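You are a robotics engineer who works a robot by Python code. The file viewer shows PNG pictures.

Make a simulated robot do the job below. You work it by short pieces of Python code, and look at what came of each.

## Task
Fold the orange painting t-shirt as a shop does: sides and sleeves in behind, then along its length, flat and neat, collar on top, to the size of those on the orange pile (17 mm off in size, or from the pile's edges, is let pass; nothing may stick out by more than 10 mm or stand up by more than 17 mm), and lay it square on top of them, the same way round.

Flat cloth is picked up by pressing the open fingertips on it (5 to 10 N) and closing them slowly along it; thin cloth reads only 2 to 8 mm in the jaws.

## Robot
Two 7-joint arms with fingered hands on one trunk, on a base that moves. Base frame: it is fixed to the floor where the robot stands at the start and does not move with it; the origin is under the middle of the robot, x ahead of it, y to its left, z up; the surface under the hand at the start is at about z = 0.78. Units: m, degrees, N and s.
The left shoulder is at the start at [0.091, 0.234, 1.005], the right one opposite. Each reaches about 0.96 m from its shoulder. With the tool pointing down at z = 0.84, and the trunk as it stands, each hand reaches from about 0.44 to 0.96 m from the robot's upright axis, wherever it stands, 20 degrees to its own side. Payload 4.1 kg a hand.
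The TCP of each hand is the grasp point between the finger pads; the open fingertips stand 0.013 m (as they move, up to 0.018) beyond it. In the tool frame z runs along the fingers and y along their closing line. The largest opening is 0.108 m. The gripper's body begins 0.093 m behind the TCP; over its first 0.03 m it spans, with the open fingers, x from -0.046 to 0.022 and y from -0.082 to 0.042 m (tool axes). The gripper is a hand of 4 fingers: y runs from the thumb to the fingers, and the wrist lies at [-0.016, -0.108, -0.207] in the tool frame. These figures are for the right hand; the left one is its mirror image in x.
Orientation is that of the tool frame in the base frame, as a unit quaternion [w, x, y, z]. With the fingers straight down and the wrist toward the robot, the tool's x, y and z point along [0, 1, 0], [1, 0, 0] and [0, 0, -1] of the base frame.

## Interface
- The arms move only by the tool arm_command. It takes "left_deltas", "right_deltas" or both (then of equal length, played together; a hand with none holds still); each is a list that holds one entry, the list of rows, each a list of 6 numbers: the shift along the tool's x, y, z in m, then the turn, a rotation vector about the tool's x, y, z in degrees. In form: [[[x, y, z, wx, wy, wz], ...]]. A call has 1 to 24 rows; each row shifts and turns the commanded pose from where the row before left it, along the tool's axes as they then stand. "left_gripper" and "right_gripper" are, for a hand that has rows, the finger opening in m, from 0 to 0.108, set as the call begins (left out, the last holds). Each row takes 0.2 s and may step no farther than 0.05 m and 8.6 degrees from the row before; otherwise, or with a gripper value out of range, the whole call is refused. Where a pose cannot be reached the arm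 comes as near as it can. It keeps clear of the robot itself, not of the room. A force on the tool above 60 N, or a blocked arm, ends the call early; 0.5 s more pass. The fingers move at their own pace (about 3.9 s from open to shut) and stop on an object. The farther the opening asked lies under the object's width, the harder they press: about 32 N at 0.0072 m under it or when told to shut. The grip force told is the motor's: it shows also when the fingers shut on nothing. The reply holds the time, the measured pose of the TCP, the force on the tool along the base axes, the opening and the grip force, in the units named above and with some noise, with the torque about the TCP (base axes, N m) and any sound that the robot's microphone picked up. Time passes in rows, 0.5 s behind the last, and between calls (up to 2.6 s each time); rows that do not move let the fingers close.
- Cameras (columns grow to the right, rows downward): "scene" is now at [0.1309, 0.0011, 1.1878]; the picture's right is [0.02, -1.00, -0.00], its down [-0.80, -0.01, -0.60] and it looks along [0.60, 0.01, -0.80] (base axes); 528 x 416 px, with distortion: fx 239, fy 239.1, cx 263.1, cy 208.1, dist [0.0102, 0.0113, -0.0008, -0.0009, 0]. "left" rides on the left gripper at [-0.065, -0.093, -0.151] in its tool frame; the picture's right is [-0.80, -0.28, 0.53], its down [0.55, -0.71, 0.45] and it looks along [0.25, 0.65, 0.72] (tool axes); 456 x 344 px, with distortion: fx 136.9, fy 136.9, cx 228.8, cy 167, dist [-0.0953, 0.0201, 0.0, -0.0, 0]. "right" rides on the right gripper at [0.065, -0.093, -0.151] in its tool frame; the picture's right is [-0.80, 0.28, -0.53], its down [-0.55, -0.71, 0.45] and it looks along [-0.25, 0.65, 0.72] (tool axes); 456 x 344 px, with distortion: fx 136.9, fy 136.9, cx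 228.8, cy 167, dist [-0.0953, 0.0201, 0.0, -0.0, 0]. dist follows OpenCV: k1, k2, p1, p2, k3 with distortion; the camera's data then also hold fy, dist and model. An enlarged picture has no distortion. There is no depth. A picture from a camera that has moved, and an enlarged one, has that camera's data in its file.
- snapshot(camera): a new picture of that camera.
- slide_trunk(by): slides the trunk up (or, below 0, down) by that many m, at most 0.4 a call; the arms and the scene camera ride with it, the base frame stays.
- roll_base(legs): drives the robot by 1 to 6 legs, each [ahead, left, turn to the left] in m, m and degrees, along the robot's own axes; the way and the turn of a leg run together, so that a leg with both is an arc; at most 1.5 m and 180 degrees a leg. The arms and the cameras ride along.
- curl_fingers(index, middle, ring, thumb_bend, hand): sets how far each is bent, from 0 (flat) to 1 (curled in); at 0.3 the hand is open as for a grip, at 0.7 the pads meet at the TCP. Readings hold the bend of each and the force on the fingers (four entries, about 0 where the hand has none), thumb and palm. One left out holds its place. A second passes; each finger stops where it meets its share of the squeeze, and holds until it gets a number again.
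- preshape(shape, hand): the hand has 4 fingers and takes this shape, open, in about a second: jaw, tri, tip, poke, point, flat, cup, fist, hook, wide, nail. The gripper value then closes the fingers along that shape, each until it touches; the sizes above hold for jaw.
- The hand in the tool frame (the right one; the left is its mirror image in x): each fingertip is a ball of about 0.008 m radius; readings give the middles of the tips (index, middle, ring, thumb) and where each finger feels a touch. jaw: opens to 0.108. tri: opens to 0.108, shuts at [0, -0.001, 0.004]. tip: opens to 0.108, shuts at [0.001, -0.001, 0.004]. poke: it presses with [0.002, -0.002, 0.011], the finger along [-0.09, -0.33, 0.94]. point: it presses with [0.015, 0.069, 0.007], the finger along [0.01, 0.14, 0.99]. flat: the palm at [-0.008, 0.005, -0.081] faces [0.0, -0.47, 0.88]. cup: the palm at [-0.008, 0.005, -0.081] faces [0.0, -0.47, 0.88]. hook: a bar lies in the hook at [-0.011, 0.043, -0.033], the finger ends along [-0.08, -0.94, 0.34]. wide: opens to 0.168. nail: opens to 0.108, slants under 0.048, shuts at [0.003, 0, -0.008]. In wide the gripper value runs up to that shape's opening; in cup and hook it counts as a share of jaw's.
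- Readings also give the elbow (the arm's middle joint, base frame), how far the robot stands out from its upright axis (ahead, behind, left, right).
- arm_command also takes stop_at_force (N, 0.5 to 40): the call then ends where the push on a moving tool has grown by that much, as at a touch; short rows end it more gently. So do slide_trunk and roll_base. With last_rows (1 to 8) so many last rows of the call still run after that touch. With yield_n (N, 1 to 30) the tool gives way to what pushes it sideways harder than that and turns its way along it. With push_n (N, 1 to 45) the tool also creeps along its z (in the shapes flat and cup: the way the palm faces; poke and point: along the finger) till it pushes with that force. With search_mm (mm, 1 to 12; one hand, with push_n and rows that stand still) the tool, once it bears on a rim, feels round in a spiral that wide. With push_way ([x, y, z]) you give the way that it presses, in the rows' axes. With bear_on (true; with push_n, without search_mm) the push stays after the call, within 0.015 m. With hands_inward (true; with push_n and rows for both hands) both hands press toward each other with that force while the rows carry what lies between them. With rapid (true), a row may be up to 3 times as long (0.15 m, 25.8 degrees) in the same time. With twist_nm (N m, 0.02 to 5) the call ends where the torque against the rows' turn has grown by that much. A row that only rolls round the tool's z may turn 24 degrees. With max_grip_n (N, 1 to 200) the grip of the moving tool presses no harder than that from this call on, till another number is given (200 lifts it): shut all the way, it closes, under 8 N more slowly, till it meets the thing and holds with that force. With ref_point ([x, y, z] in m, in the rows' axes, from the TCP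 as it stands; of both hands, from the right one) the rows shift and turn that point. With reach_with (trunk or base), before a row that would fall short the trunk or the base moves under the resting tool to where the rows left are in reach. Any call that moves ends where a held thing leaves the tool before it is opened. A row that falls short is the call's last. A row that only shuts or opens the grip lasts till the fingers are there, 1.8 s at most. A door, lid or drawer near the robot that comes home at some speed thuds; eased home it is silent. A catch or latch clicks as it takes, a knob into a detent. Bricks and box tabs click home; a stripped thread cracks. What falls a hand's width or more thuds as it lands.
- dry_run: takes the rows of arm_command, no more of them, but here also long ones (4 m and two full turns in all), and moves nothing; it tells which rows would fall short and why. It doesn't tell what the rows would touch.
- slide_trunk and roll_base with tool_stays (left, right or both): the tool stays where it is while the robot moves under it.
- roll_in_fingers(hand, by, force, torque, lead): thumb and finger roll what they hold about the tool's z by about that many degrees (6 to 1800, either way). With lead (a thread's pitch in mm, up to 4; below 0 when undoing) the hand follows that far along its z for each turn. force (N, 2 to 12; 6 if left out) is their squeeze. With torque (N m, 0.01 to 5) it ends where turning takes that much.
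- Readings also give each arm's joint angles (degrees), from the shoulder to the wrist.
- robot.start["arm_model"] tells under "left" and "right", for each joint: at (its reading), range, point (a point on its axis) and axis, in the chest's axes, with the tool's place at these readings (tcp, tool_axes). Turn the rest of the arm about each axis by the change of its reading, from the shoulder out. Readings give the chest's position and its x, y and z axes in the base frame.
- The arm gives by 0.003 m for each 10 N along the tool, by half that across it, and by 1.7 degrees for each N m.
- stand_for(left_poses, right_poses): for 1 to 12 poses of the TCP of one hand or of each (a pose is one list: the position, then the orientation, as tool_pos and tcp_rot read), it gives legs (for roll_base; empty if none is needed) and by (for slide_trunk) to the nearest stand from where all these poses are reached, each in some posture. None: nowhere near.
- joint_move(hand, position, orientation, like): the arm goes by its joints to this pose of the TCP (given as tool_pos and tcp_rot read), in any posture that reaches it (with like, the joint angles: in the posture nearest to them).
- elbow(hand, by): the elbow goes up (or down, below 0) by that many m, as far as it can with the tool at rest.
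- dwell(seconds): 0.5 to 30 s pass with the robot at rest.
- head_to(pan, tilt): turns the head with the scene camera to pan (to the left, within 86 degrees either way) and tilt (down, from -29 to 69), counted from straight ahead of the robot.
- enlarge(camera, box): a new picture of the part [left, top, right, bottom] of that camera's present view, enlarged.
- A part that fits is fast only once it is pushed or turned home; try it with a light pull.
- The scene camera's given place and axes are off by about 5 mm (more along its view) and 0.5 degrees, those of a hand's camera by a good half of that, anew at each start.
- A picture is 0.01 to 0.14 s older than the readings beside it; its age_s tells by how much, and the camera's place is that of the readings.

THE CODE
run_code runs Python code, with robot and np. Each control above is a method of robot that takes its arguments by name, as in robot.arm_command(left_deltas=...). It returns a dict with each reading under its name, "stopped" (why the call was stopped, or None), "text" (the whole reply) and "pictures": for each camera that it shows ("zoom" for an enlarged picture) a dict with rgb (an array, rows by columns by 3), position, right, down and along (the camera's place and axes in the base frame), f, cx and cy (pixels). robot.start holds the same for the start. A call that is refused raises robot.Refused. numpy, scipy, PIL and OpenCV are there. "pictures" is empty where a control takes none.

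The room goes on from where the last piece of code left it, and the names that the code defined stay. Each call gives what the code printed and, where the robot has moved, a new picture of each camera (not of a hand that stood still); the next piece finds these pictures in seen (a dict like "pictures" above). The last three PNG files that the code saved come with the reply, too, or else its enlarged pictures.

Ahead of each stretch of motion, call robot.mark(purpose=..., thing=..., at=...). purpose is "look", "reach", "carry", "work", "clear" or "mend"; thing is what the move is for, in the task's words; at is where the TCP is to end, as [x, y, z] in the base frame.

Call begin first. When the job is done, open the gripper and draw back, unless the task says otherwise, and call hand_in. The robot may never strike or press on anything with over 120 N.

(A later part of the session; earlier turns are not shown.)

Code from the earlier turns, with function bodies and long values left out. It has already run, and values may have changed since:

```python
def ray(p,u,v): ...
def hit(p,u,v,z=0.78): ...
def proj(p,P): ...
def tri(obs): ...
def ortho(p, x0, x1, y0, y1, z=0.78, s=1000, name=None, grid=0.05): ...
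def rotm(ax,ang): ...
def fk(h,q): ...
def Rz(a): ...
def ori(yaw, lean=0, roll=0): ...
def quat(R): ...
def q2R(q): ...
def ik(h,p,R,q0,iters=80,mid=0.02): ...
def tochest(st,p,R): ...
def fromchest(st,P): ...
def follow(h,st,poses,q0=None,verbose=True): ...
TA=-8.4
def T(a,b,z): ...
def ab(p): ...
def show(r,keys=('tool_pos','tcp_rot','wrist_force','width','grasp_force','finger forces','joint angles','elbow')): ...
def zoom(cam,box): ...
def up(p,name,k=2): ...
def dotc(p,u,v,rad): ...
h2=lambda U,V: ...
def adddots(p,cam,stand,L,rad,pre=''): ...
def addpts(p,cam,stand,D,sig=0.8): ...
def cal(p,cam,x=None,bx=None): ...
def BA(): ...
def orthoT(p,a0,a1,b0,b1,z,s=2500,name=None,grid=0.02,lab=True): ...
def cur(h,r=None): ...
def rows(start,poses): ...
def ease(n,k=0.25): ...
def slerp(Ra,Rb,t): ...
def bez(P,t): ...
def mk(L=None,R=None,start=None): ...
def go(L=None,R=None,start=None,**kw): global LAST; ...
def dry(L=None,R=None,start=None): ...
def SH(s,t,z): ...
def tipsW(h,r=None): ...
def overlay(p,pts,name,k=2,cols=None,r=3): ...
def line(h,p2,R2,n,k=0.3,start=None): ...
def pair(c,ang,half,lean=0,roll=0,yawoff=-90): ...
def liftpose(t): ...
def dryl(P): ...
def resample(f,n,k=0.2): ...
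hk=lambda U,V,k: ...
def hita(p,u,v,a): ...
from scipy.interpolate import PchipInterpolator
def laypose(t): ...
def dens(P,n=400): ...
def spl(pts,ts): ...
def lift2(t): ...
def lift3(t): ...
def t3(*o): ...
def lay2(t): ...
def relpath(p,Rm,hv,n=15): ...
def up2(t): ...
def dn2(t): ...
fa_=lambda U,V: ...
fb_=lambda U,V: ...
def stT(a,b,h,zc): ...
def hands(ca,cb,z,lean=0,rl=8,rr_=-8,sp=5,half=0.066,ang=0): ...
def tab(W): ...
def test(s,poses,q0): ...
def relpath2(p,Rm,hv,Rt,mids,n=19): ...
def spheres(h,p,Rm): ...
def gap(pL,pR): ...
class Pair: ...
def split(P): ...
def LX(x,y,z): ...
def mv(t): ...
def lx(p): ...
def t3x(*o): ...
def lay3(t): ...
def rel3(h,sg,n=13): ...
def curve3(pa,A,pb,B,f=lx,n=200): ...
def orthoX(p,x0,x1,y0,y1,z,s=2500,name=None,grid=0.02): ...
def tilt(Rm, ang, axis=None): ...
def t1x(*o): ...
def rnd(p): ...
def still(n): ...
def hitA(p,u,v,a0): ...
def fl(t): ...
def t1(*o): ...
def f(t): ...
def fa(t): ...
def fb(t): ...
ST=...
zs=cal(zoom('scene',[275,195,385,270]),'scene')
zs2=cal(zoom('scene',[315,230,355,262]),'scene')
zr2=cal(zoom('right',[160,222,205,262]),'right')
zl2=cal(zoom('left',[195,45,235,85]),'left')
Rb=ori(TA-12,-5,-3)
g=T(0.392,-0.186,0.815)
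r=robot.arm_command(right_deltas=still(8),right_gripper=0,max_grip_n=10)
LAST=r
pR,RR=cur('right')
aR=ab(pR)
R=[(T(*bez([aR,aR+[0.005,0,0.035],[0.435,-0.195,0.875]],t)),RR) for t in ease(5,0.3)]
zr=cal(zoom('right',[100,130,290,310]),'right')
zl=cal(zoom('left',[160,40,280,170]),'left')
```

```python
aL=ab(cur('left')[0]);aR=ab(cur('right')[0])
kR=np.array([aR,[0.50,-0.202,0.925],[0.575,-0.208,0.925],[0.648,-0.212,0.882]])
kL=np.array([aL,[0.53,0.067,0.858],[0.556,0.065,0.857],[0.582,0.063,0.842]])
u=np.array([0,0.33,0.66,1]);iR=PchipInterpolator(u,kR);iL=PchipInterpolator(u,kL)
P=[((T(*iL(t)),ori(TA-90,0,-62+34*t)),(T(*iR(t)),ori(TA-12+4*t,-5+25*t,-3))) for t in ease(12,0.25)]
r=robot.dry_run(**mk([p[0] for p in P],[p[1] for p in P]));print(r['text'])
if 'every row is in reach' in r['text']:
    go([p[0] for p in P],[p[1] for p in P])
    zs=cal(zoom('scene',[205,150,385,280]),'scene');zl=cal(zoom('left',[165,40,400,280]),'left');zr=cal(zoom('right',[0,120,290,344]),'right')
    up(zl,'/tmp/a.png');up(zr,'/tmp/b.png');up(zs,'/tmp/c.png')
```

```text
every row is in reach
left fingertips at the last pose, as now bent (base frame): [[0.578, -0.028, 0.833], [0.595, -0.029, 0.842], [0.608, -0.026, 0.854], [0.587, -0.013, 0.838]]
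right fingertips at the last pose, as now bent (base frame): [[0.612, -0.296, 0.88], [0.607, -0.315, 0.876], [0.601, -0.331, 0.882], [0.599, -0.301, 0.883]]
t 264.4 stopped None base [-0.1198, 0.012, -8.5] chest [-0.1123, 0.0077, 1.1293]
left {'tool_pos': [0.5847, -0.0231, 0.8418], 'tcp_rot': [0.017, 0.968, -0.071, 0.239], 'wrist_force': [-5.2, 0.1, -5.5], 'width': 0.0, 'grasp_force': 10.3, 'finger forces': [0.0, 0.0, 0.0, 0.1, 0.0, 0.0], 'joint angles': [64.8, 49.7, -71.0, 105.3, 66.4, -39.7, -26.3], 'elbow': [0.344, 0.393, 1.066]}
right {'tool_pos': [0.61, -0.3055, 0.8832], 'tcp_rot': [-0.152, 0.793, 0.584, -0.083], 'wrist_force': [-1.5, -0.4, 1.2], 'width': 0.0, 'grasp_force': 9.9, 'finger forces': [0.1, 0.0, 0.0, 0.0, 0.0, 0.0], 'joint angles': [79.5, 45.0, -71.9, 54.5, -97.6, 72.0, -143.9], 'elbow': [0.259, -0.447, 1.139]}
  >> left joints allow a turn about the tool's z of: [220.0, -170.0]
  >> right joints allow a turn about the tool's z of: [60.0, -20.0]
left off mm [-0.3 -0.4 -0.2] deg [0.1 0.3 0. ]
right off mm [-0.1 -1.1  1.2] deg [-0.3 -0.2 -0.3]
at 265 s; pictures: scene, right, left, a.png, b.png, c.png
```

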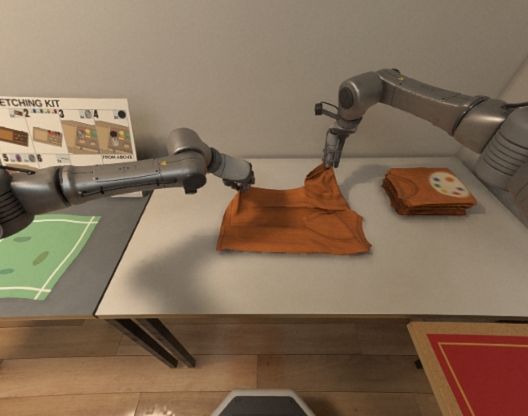

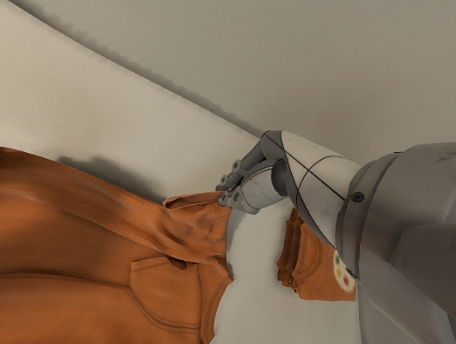

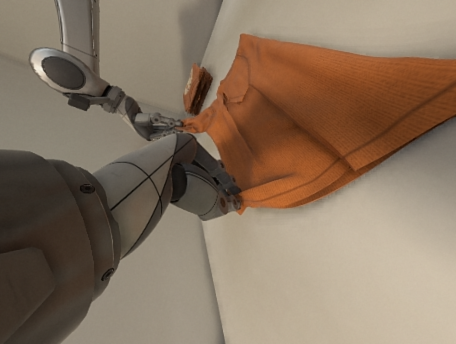

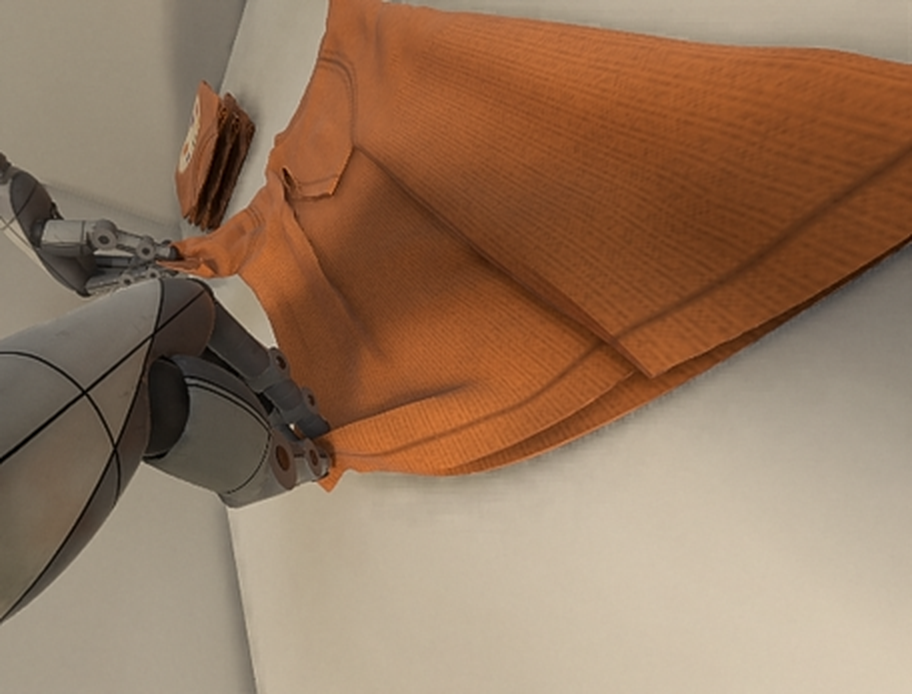

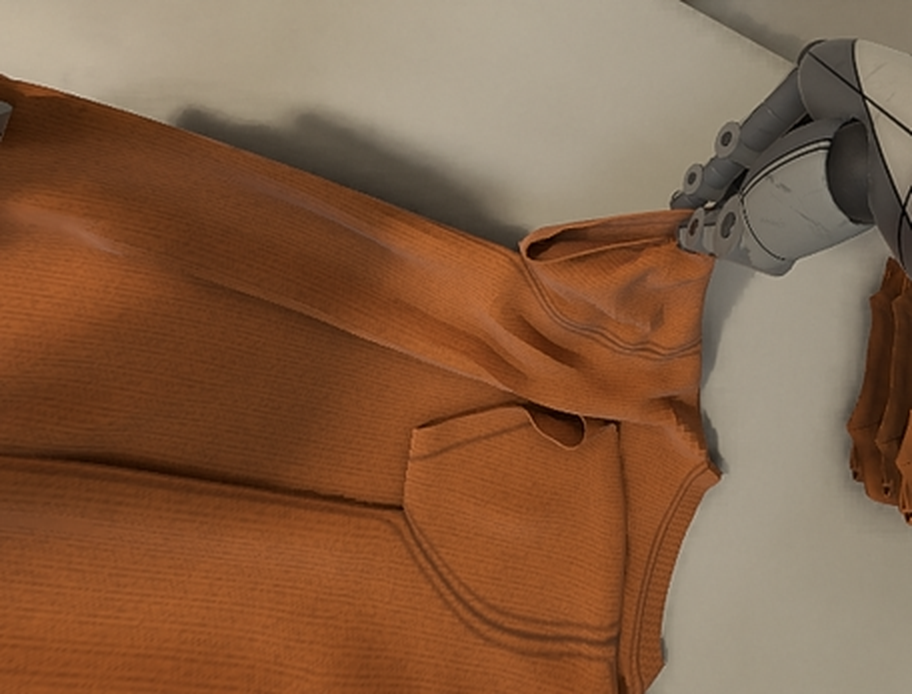

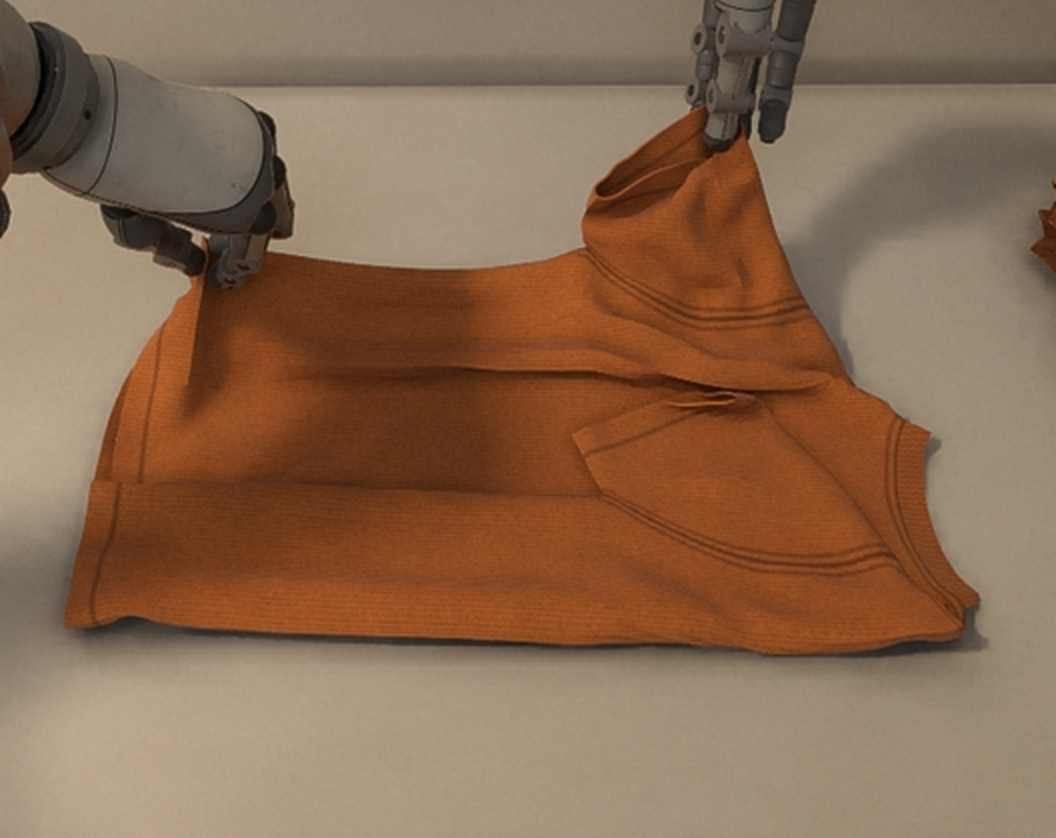

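```python
pR,RR=cur('right')
R=line('right',T(0.685,-0.215,0.868),ori(TA-8,25,-3),6)
r=robot.dry_run(**mk(None,R));print(r['text'])
if 'every row is in reach' in r['text']:
    go(None,R)
    zs=cal(zoom('scene',[205,150,385,280]),'scene');zr=cal(zoom('right',[0,120,290,344]),'right')
    up(zr,'/tmp/b.png');up(zs,'/tmp/a.png');orthoT(zs,0.34,0.70,-0.35,0.16,0.786,s=2000,name='/tmp/c.png')
```

```text
every row is in reach
right fingertips at the last pose, as now bent (base frame): [[0.648, -0.303, 0.864], [0.643, -0.322, 0.862], [0.637, -0.338, 0.867], [0.636, -0.309, 0.869]]
t 267.5 stopped None base [-0.1198, 0.012, -8.5] chest [-0.1122, 0.0078, 1.1293]
left {'tool_pos': [0.5848, -0.0228, 0.8418], 'tcp_rot': [0.017, 0.968, -0.071, 0.24], 'wrist_force': [-3.4, 0.4, -6.9], 'width': 0.0, 'grasp_force': 10.2, 'finger forces': [0.0, 0.0, 0.0, 0.0, 0.0, 0.1], 'joint angles': [64.8, 49.7, -71.0, 105.3, 66.3, -39.7, -26.2], 'elbow': [0.344, 0.394, 1.066]}
right {'tool_pos': [0.6458, -0.3136, 0.8678], 'tcp_rot': [-0.188, 0.786, 0.579, -0.109], 'wrist_force': [-1.2, -0.8, 0.3], 'width': 0.0, 'grasp_force': 10.8, 'finger forces': [0.0, 0.0, 0.1, 0.0, 0.0, 0.1], 'joint angles': [80.9, 33.7, -70.6, 28.9, -93.7, 74.7, -159.6], 'elbow': [0.293, -0.381, 1.124]}
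  >> right joints allow a turn about the tool's z of: [30.0, -10.0]
right off mm [-0.4 -0.8 -0.2] deg [-0.1 -0.  -0.2]
at 267 s; pictures: scene, right, b.png, a.png, c.png
```

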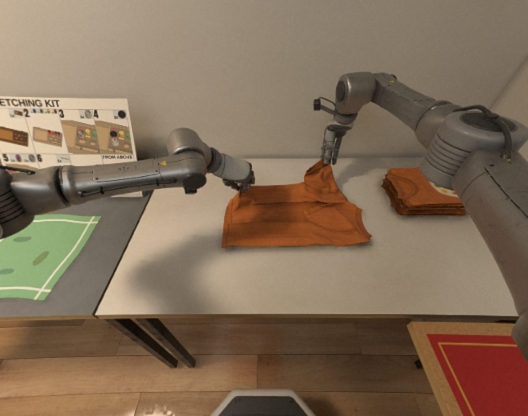

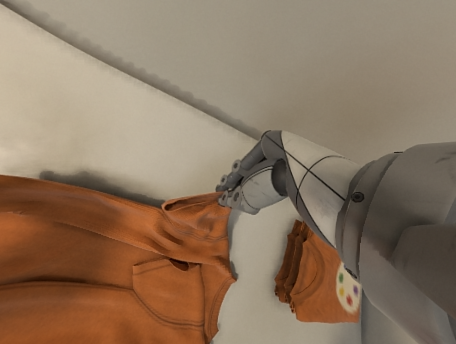

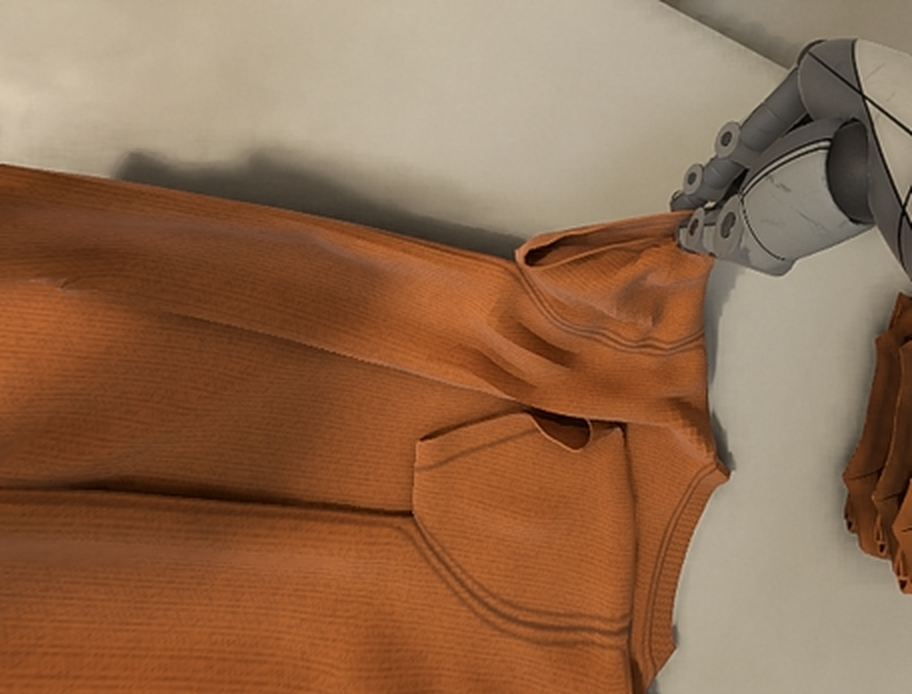

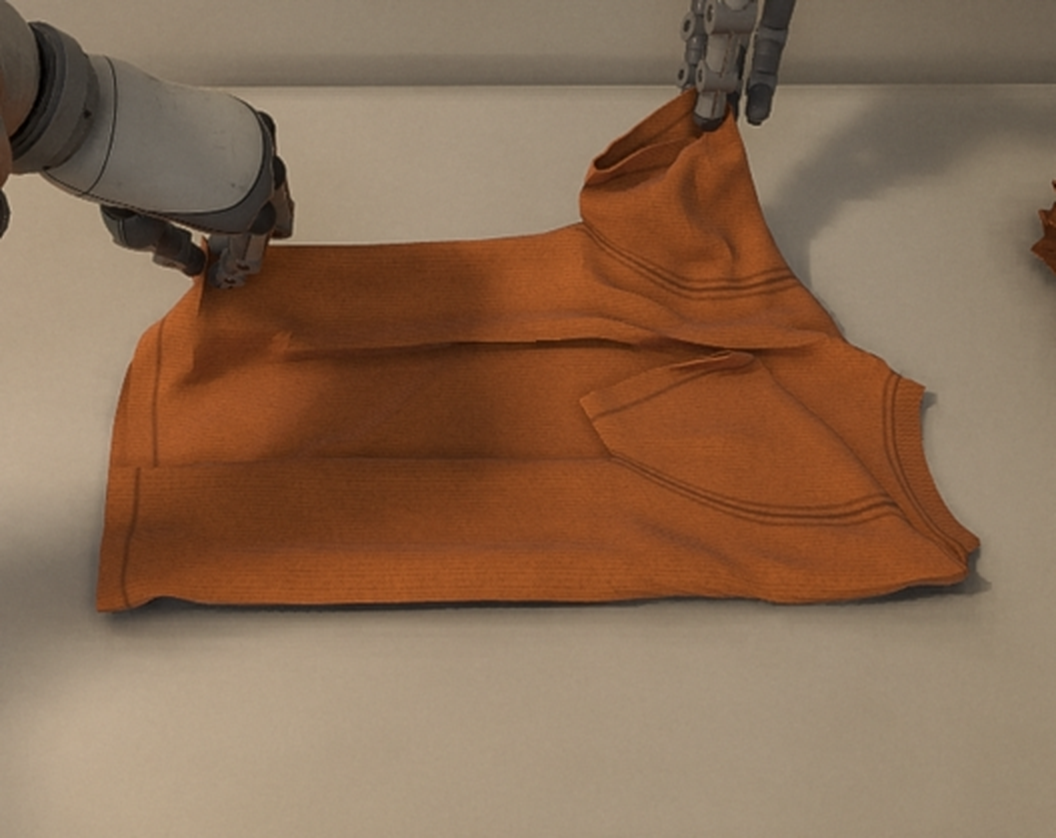

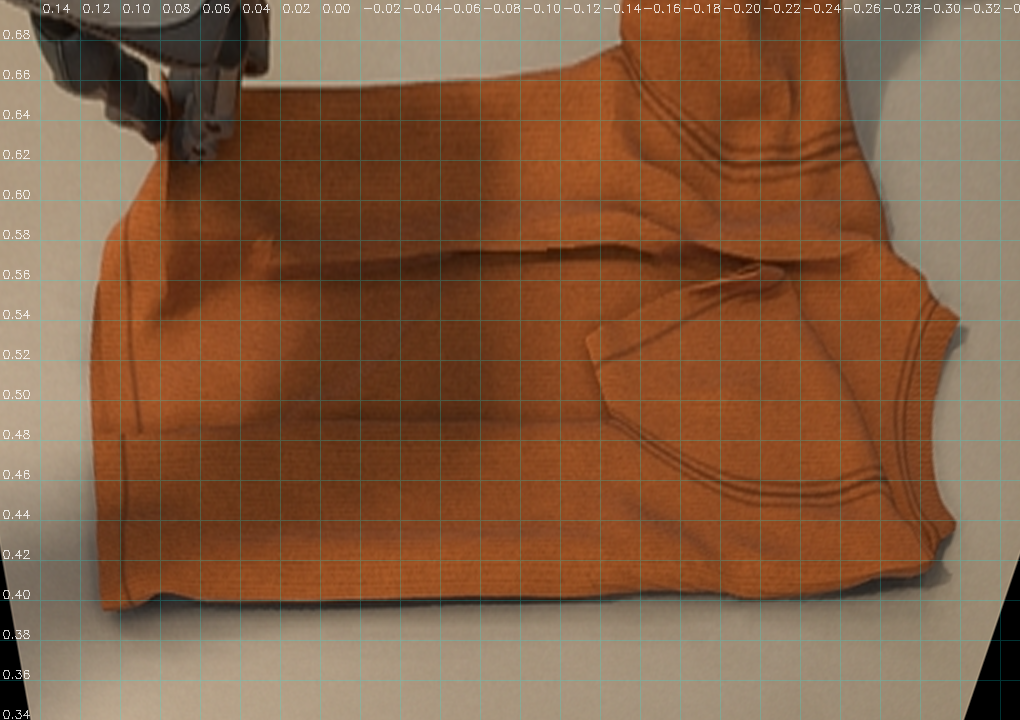

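```python
zl=cal(zoom('left',[175,80,290,200]),'left');up(zl,'/tmp/a.png')
for n,o in [('A armpit',((zs,583,224),(zr,512,262))),('A armhole top',((zs,793,275),(zr,705,337))),('A collar',((zs,924,388),(zr,729,476))),('B armpit',((zs,610,457),(zr,414,515))),('B cuff low',((zs,581,400),(zr,416,441))),('cuff low A',((zs,592,170),(zr,517,250))),('armhole mid',((zs,692,293),(zr,632,350)))]:
    print(n,t3(*o))
```

```text
A armpit (array([ 0.6293, -0.1403,  0.8252]), array([0.6, 0.6]))
A armhole top (array([ 0.6167, -0.2641,  0.7987]), array([2., 2.]))
A collar (array([ 0.5378, -0.3182,  0.7884]), array([0.4, 0.4]))
B armpit (array([ 0.4908, -0.1457,  0.7857]), array([1.4, 1.4]))
B cuff low (array([ 0.526 , -0.1325,  0.791 ]), array([0., 0.]))
cuff low A (array([ 0.6402, -0.1425,  0.8551]), array([1.1, 1.1]))
armhole mid (array([ 0.5998, -0.2117,  0.802 ]), array([10.1, 10.1]))
at 267 s; pictures: a.png
```

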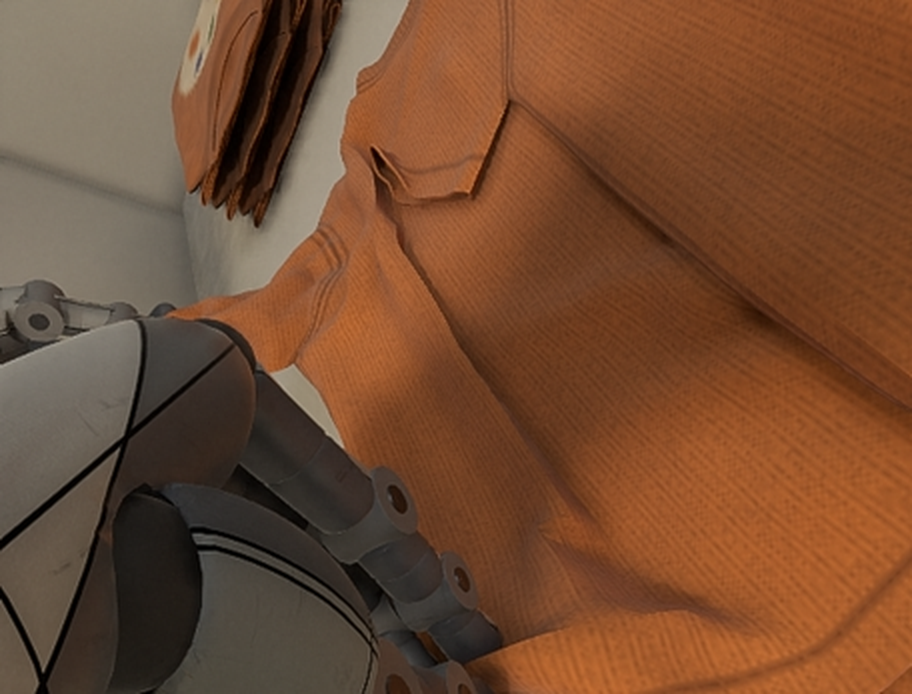

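```python
aL=ab(cur('left')[0]);aR=ab(cur('right')[0])
kR=np.array([aR,[0.632,-0.215,0.913],[0.572,-0.215,0.930],[0.512,-0.215,0.905],[0.478,-0.215,0.865],[0.468,-0.215,0.836]])
kL=np.array([aL,[0.584,0.063,0.853],[0.573,0.063,0.860],[0.558,0.063,0.857],[0.550,0.063,0.850],[0.547,0.063,0.845]])
u=np.array([0,0.23,0.45,0.68,0.87,1]);iR=PchipInterpolator(u,kR);iL=PchipInterpolator(u,kL)
P=[((T(*iL(t)),ori(TA-90,0,-28-40*t)),(T(*iR(t)),ori(TA-8-2*t,25-43*t,-3))) for t in ease(16,0.2)]
r=robot.dry_run(**mk([p[0] for p in P],[p[1] for p in P]));print(r['text'])
QQ=[LAST['left_joint angles'],LAST['right_joint angles']];test(ST,[P[5],P[10],P[-1]],QQ)
if 'every row is in reach' in r['text']:
    robot.mark(purpose='work',thing='orange painting t-shirt: fold the second side and sleeve onto its back',at=rnd(P[-1][1][0]))
    go([p[0] for p in P],[p[1] for p in P])
    zs=cal(zoom('scene',[205,160,385,280]),'scene');zl=cal(zoom('left',[165,40,360,260]),'left');zr=cal(zoom('right',[0,80,290,310]),'right')
    up(zl,'/tmp/a.png');up(zr,'/tmp/b.png');orthoT(zs,0.36,0.64,-0.35,0.16,0.792,s=2000,name='/tmp/c.png')
```

```text
every row is in reach
left fingertips at the last pose, as now bent (base frame): [[0.55, -0.024, 0.835], [0.558, -0.024, 0.852], [0.56, -0.019, 0.87], [0.555, -0.008, 0.842]]
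right fingertips at the last pose, as now bent (base frame): [[0.437, -0.272, 0.833], [0.433, -0.292, 0.832], [0.423, -0.307, 0.835], [0.424, -0.277, 0.83]]
l err 0.000 [ 54.  48. -62. 111.  43. -42. -23.] sh [-0.03  0.23  1.14] elb [0.25 0.45 1.01] wr [0.45 0.17 1.03]
l err 0.000 [ 40.  45. -58. 117.  16. -40. -21.] sh [-0.04  0.23  1.13] elb [0.21 0.45 0.93] wr [0.39 0.17 0.98]
l err 0.000 [ 32.  41. -56. 115.  -2. -35. -22.] sh [-0.04  0.23  1.13] elb [0.17 0.45 0.89] wr [0.36 0.17 0.94]
r err 0.000 [  88.   57.  -86.   78.  -98.   63. -127.] sh [-0.03 -0.24  1.15] elb [ 0.28 -0.45  1.21] wr [ 0.52 -0.23  1.15]
r err 0.000 [  84.   67.  -85.  115. -130.   67.  -91.] sh [-0.03 -0.24  1.15] elb [ 0.24 -0.51  1.21] wr [ 0.36 -0.22  1.09]
r err 0.000 [  72.   64.  -82.  127. -156.   79.  -77.] sh [-0.03 -0.24  1.14] elb [ 0.24 -0.51  1.14] wr [ 0.3  -0.21  1.  ]
t 271.9 stopped None base [-0.1198, 0.012, -8.5] chest [-0.1139, 0.0078, 1.1293]
left {'tool_pos': [0.5499, -0.0177, 0.8446], 'tcp_rot': [0.041, 0.828, -0.062, 0.556], 'wrist_force': [-2.4, -1.0, -5.6], 'width': 0.0, 'grasp_force': 10.1, 'finger forces': [0.1, 0.0, 0.0, 0.0, 0.0, 0.0], 'joint angles': [33.1, 42.8, -57.5, 114.4, -3.6, -33.6, -18.5], 'elbow': [0.236, 0.42, 0.898]}
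right {'tool_pos': [0.4314, -0.2817, 0.837], 'tcp_rot': [0.111, 0.797, 0.584, 0.11], 'wrist_force': [-0.6, 0.0, -1.0], 'width': 0.0, 'grasp_force': 10.2, 'finger forces': [0.0, 0.0, 0.0, 0.0, 0.0, 0.0], 'joint angles': [68.1, 64.2, -77.8, 127.8, -156.9, 79.7, -80.3], 'elbow': [0.159, -0.55, 1.124]}
  >> left joints allow a turn about the tool's z of: [230.0, -60.0]
  >> right joints allow a turn about the tool's z of: [340.0, -120.0]
left off mm [-0.4 -0.1 -0.4] deg [ 0.1  0.2 -0.1]
right off mm [-0.2 -0.6  1. ] deg [-0.2  0.3  0.4]
at 272 s; pictures: scene, right, left, a.png, b.png, c.png
```

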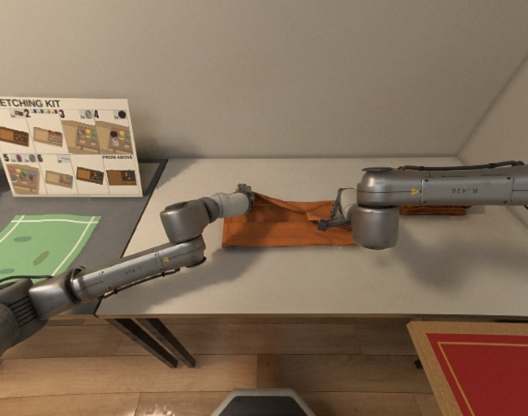

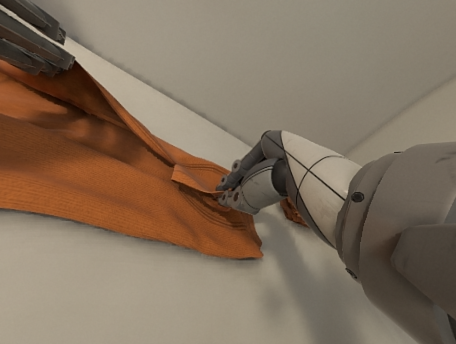

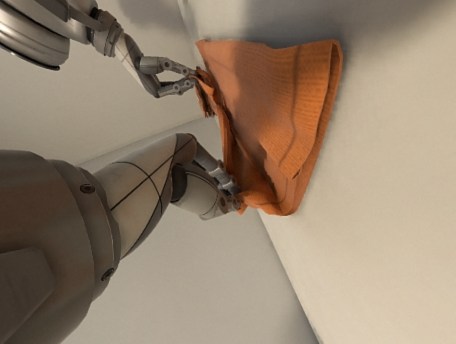

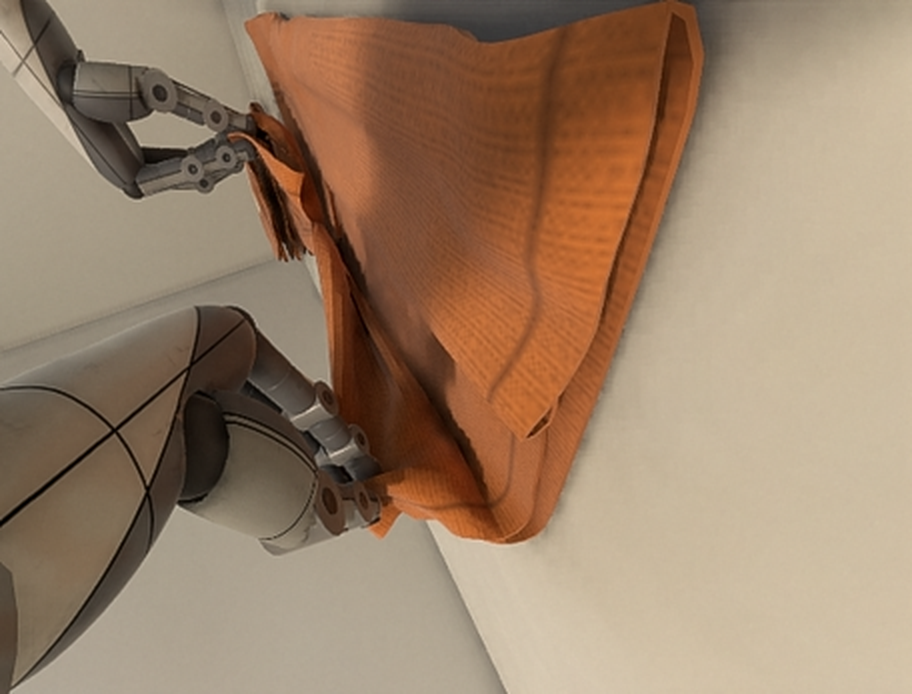

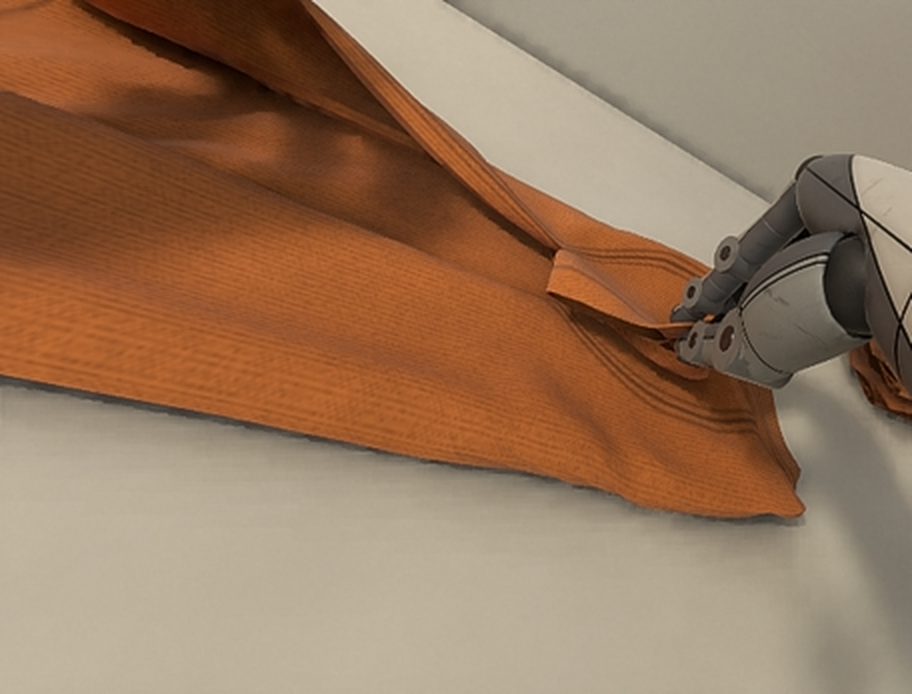

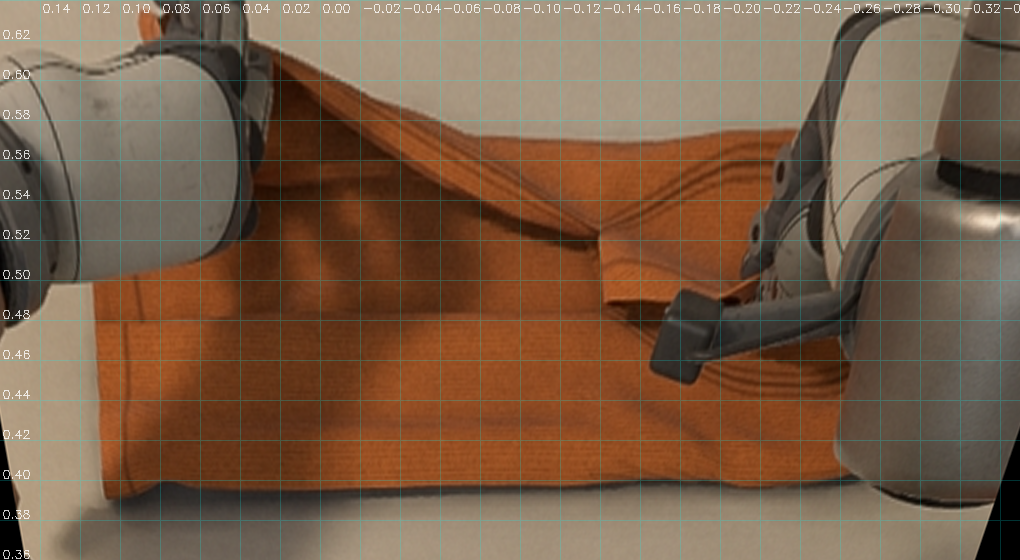

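```python
pR,RR=cur('right');aR=ab(pR)
L=line('left',T(0.530,0.063,0.839),ori(TA-90,0,-74),5);L+=[L[-1]]*5
R=[(pR,RR)]*4+[(T(*bez([aR,aR+[0.0,0,0.04],[0.485,-0.205,0.895]],t)),slerp(RR,ori(TA-10,-3,-6),t)) for t in ease(6,0.3)]
r=robot.dry_run(**mk(L,R));print(r['text'])
if 'every row is in reach' in r['text']:
    robot.mark(purpose='clear',thing='orange painting t-shirt: let the second sleeve lie',at=rnd(R[-1][0]))
    go(L,R,right_gripper=0.022)
    zs=cal(zoom('scene',[205,160,385,280]),'scene');zl=cal(zoom('left',[165,40,360,260]),'left');zr=cal(zoom('right',[0,80,290,330]),'right')
    up(zl,'/tmp/a.png');up(zr,'/tmp/b.png');orthoT(zs,0.36,0.64,-0.35,0.16,0.792,s=2000,name='/tmp/c.png')
```

```text
every row is in reach
left fingertips at the last pose, as now bent (base frame): [[0.535, -0.022, 0.829], [0.54, -0.021, 0.847], [0.541, -0.016, 0.865], [0.539, -0.006, 0.837]]
right fingertips at the last pose, as now bent (base frame): [[0.454, -0.264, 0.892], [0.45, -0.283, 0.888], [0.441, -0.299, 0.892], [0.442, -0.269, 0.89]]
t 274.4 stopped None base [-0.1198, 0.012, -8.5] chest [-0.114, 0.0078, 1.1282]
left {'tool_pos': [0.5335, -0.0154, 0.8394], 'tcp_rot': [0.047, 0.795, -0.057, 0.602], 'wrist_force': [-4.4, 0.2, -6.1], 'width': 0.0, 'grasp_force': 9.5, 'finger forces': [0.0, 0.1, 0.0, 0.0, 0.0, 0.0], 'joint angles': [25.8, 39.5, -54.0, 113.9, -14.6, -29.5, -20.0], 'elbow': [0.199, 0.416, 0.861]}
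right {'tool_pos': [0.4494, -0.2731, 0.8951], 'tcp_rot': [-0.01, 0.81, 0.583, 0.058], 'wrist_force': [-0.5, -1.0, 0.2], 'width': 0.0226, 'grasp_force': 0.1, 'finger forces': [0.1, 0.1, 0.0, 0.0, 0.0, 0.0], 'joint angles': [77.3, 67.4, -74.9, 116.5, -127.5, 70.1, -93.0], 'elbow': [0.158, -0.549, 1.177]}
  >> left joints allow a turn about the tool's z of: [210.0, -60.0]
  >> right joints allow a turn about the tool's z of: [300.0, -40.0]
left off mm [-0.  -0.3  0.4] deg [-0.4 -0.2 -0.1]
right off mm [-0.5  0.6  0.1] deg [ 0.1  0.  -0.3]
at 274 s; pictures: scene, right, left, a.png, b.png, c.png
```

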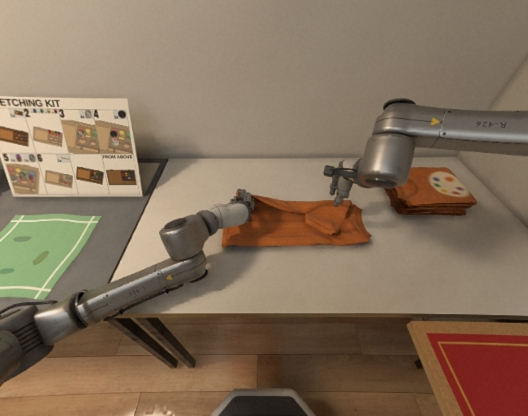

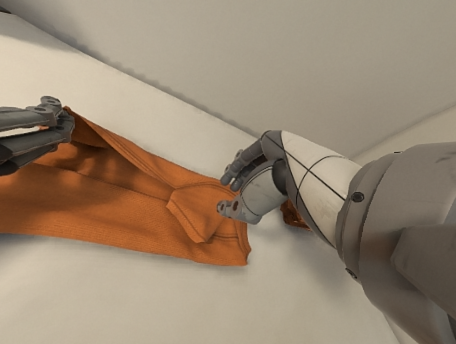

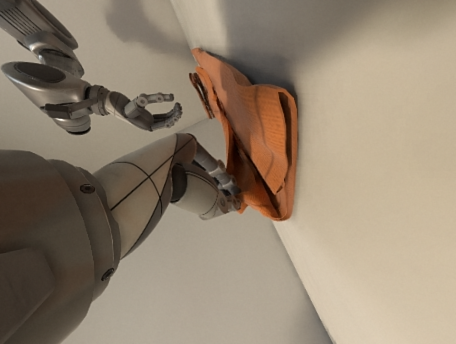

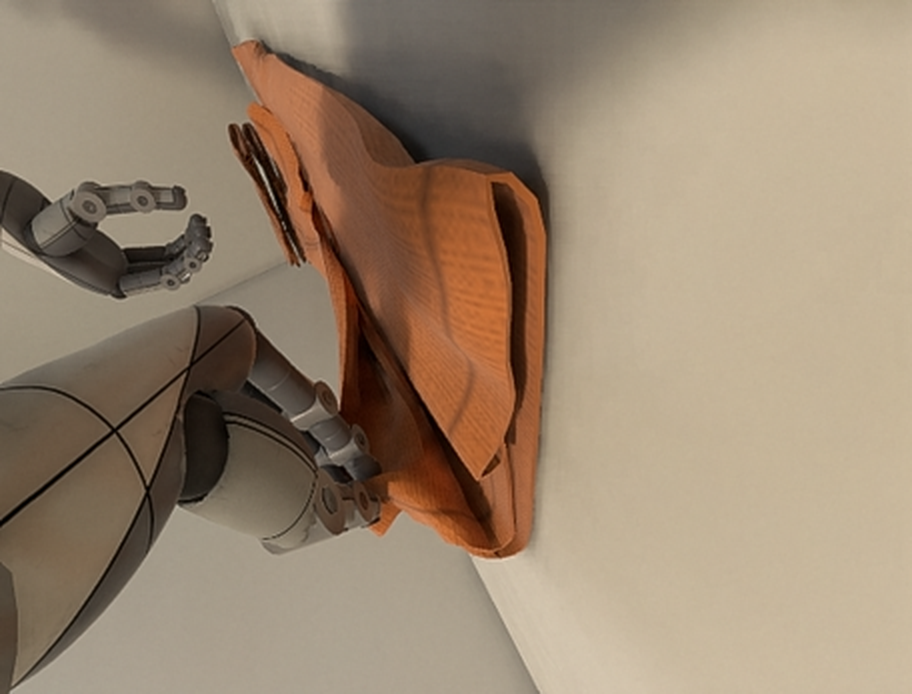

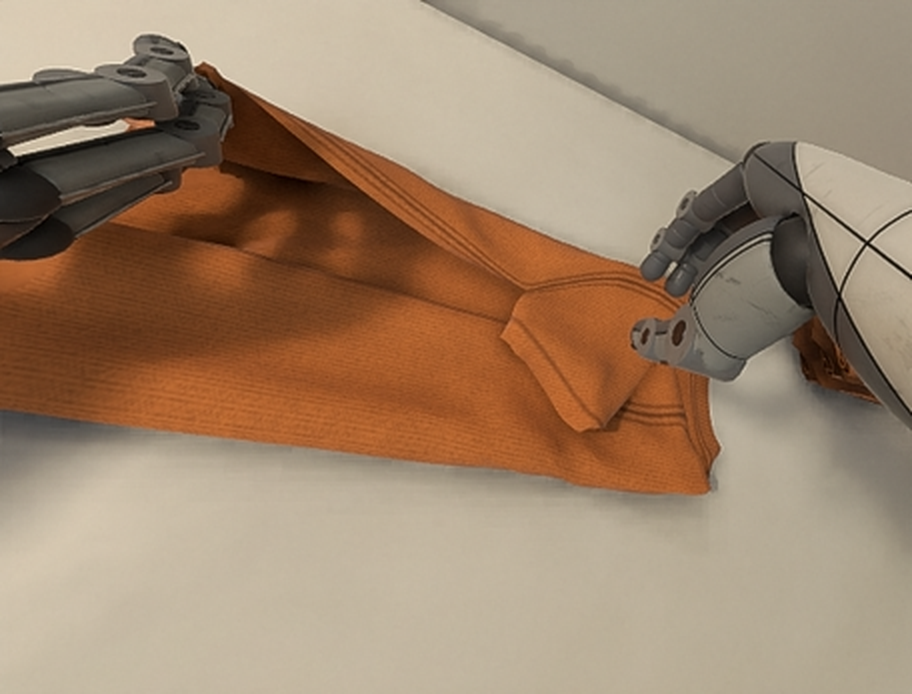

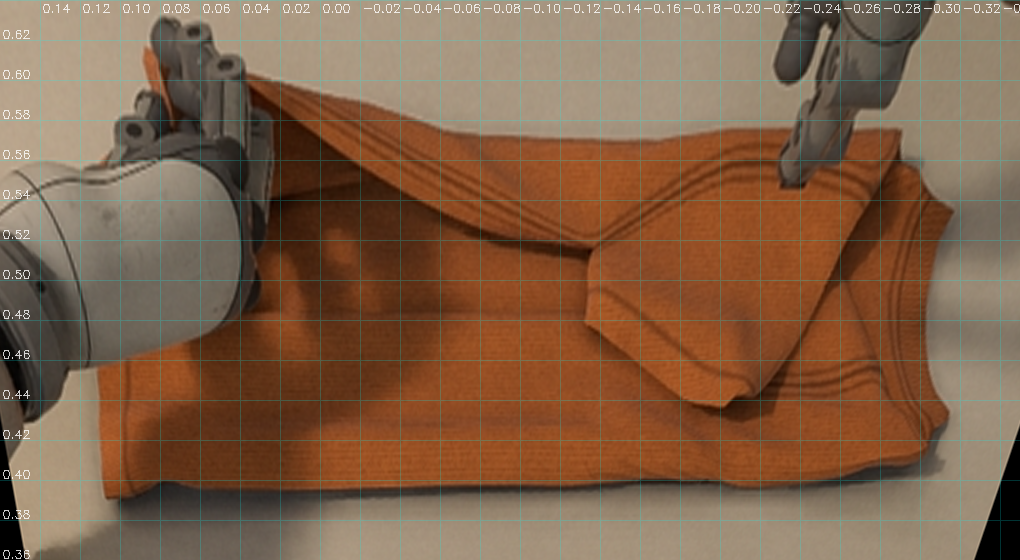

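```python
pL,RL=cur('left');aL=ab(pL)
n=11;ts=ease(n,0.25)
L=[(pL,RL)]*4+[(T(*bez([aL,aL+[-0.04,0,0.01],aL+[-0.045,0.0,0.06],[0.53,0.07,0.905]],t)),ori(TA-90,0,-74+66*t)) for t in ts]
r=robot.dry_run(**mk(L,None));print(r['text'])
if 'every row is in reach' in r['text']:
    robot.mark(purpose='clear',thing='orange painting t-shirt: let the hem corner fall inward',at=rnd(L[-1][0]))
    go(L,None,left_gripper=0.025)
    zs=cal(zoom('scene',[205,160,385,280]),'scene');zl=cal(zoom('left',[200,90,400,300]),'left');zr=cal(zoom('right',[0,80,290,330]),'right')
    up(zl,'/tmp/a.png');up(zr,'/tmp/b.png');orthoT(zs,0.36,0.68,-0.35,0.16,0.792,s=2000,name='/tmp/c.png')
```

```text
every row is in reach
left fingertips at the last pose, as now bent (base frame): [[0.526, -0.013, 0.899], [0.545, -0.015, 0.901], [0.561, -0.012, 0.909], [0.536, 0.002, 0.901]]
t 278.7 stopped None base [-0.1198, 0.012, -8.5] chest [-0.1132, 0.0076, 1.1271]
left {'tool_pos': [0.5347, -0.0083, 0.905], 'tcp_rot': [0.004, 0.995, -0.075, 0.071], 'wrist_force': [-3.0, -0.1, -5.2], 'width': 0.0246, 'grasp_force': 0.1, 'finger forces': [0.0, 0.0, 0.0, 0.1, 0.0, 0.0], 'joint angles': [71.0, 51.8, -62.8, 104.7, 95.5, -56.9, -29.9], 'elbow': [0.351, 0.393, 1.109]}
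right {'tool_pos': [0.4494, -0.2734, 0.8949], 'tcp_rot': [-0.009, 0.811, 0.582, 0.059], 'wrist_force': [-0.5, -0.6, 0.3], 'width': 0.0226, 'grasp_force': 0.0, 'finger forces': [0.1, 0.0, 0.0, 0.1, 0.0, 0.0], 'joint angles': [77.4, 67.5, -74.8, 116.7, -127.5, 70.2, -92.9], 'elbow': [0.158, -0.5499, 1.177]}
  >> left joints allow a turn about the tool's z of: [160.0, -170.0]
left off mm [ 0.2 -0.1  0. ] deg [ 0.1 -0.2 -0.2]
at 279 s; pictures: scene, left, a.png, b.png, c.png
```

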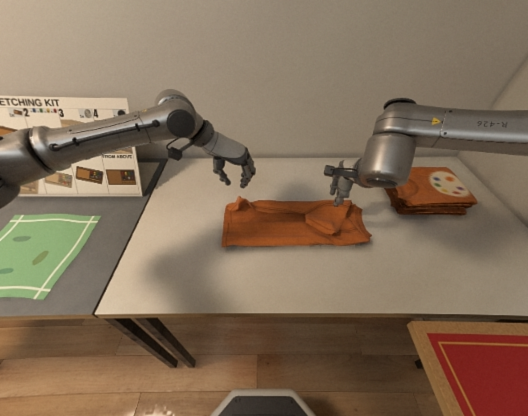

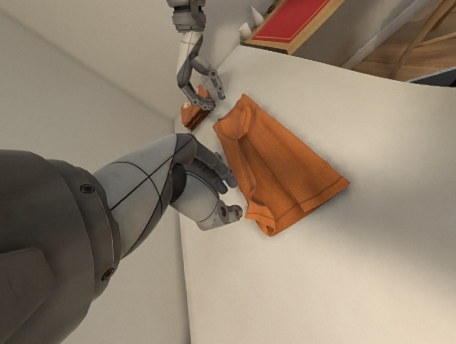

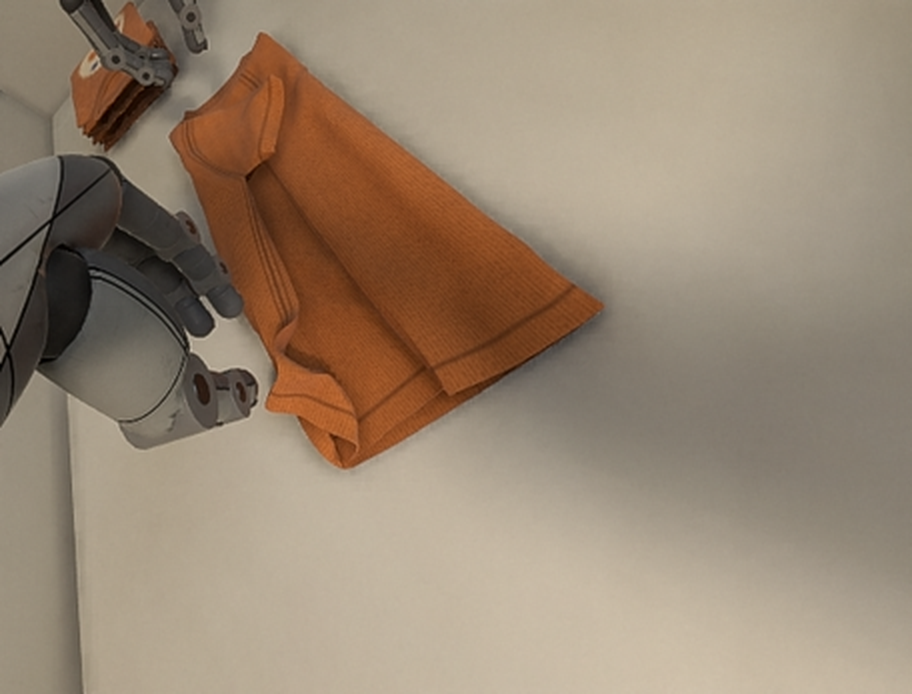

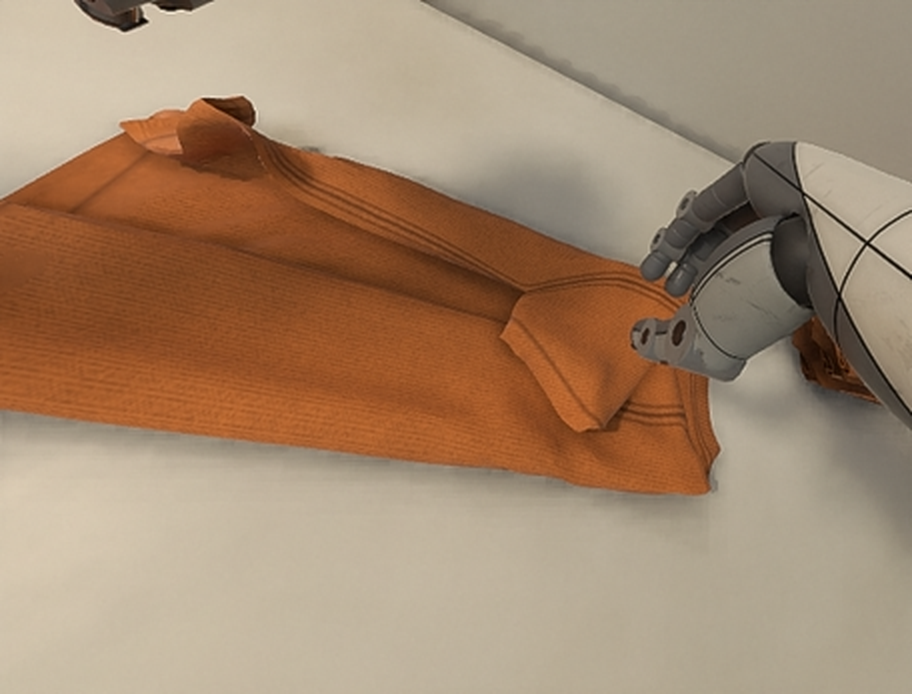

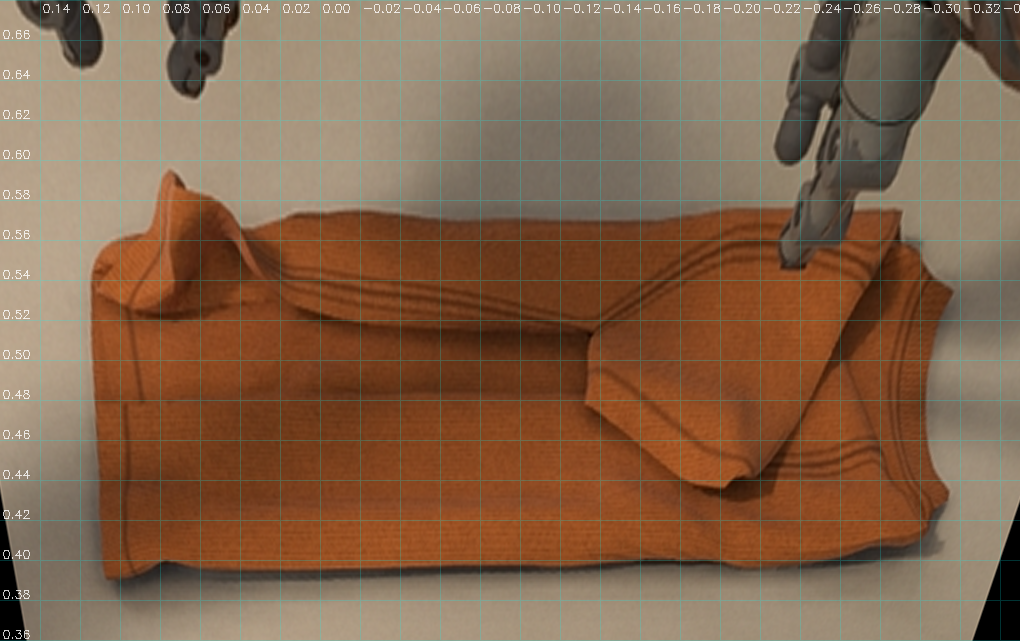

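```python
zs=cal(zoom('scene',[218,188,268,228]),'scene');zl=cal(zoom('left',[232,180,302,245]),'left');zr=cal(zoom('right',[30,100,110,160]),'right')
up(zl,'/tmp/a.png');up(zr,'/tmp/b.png');up(zs,'/tmp/c.png')
```

```text
at 279 s; pictures: a.png, b.png, c.png
```

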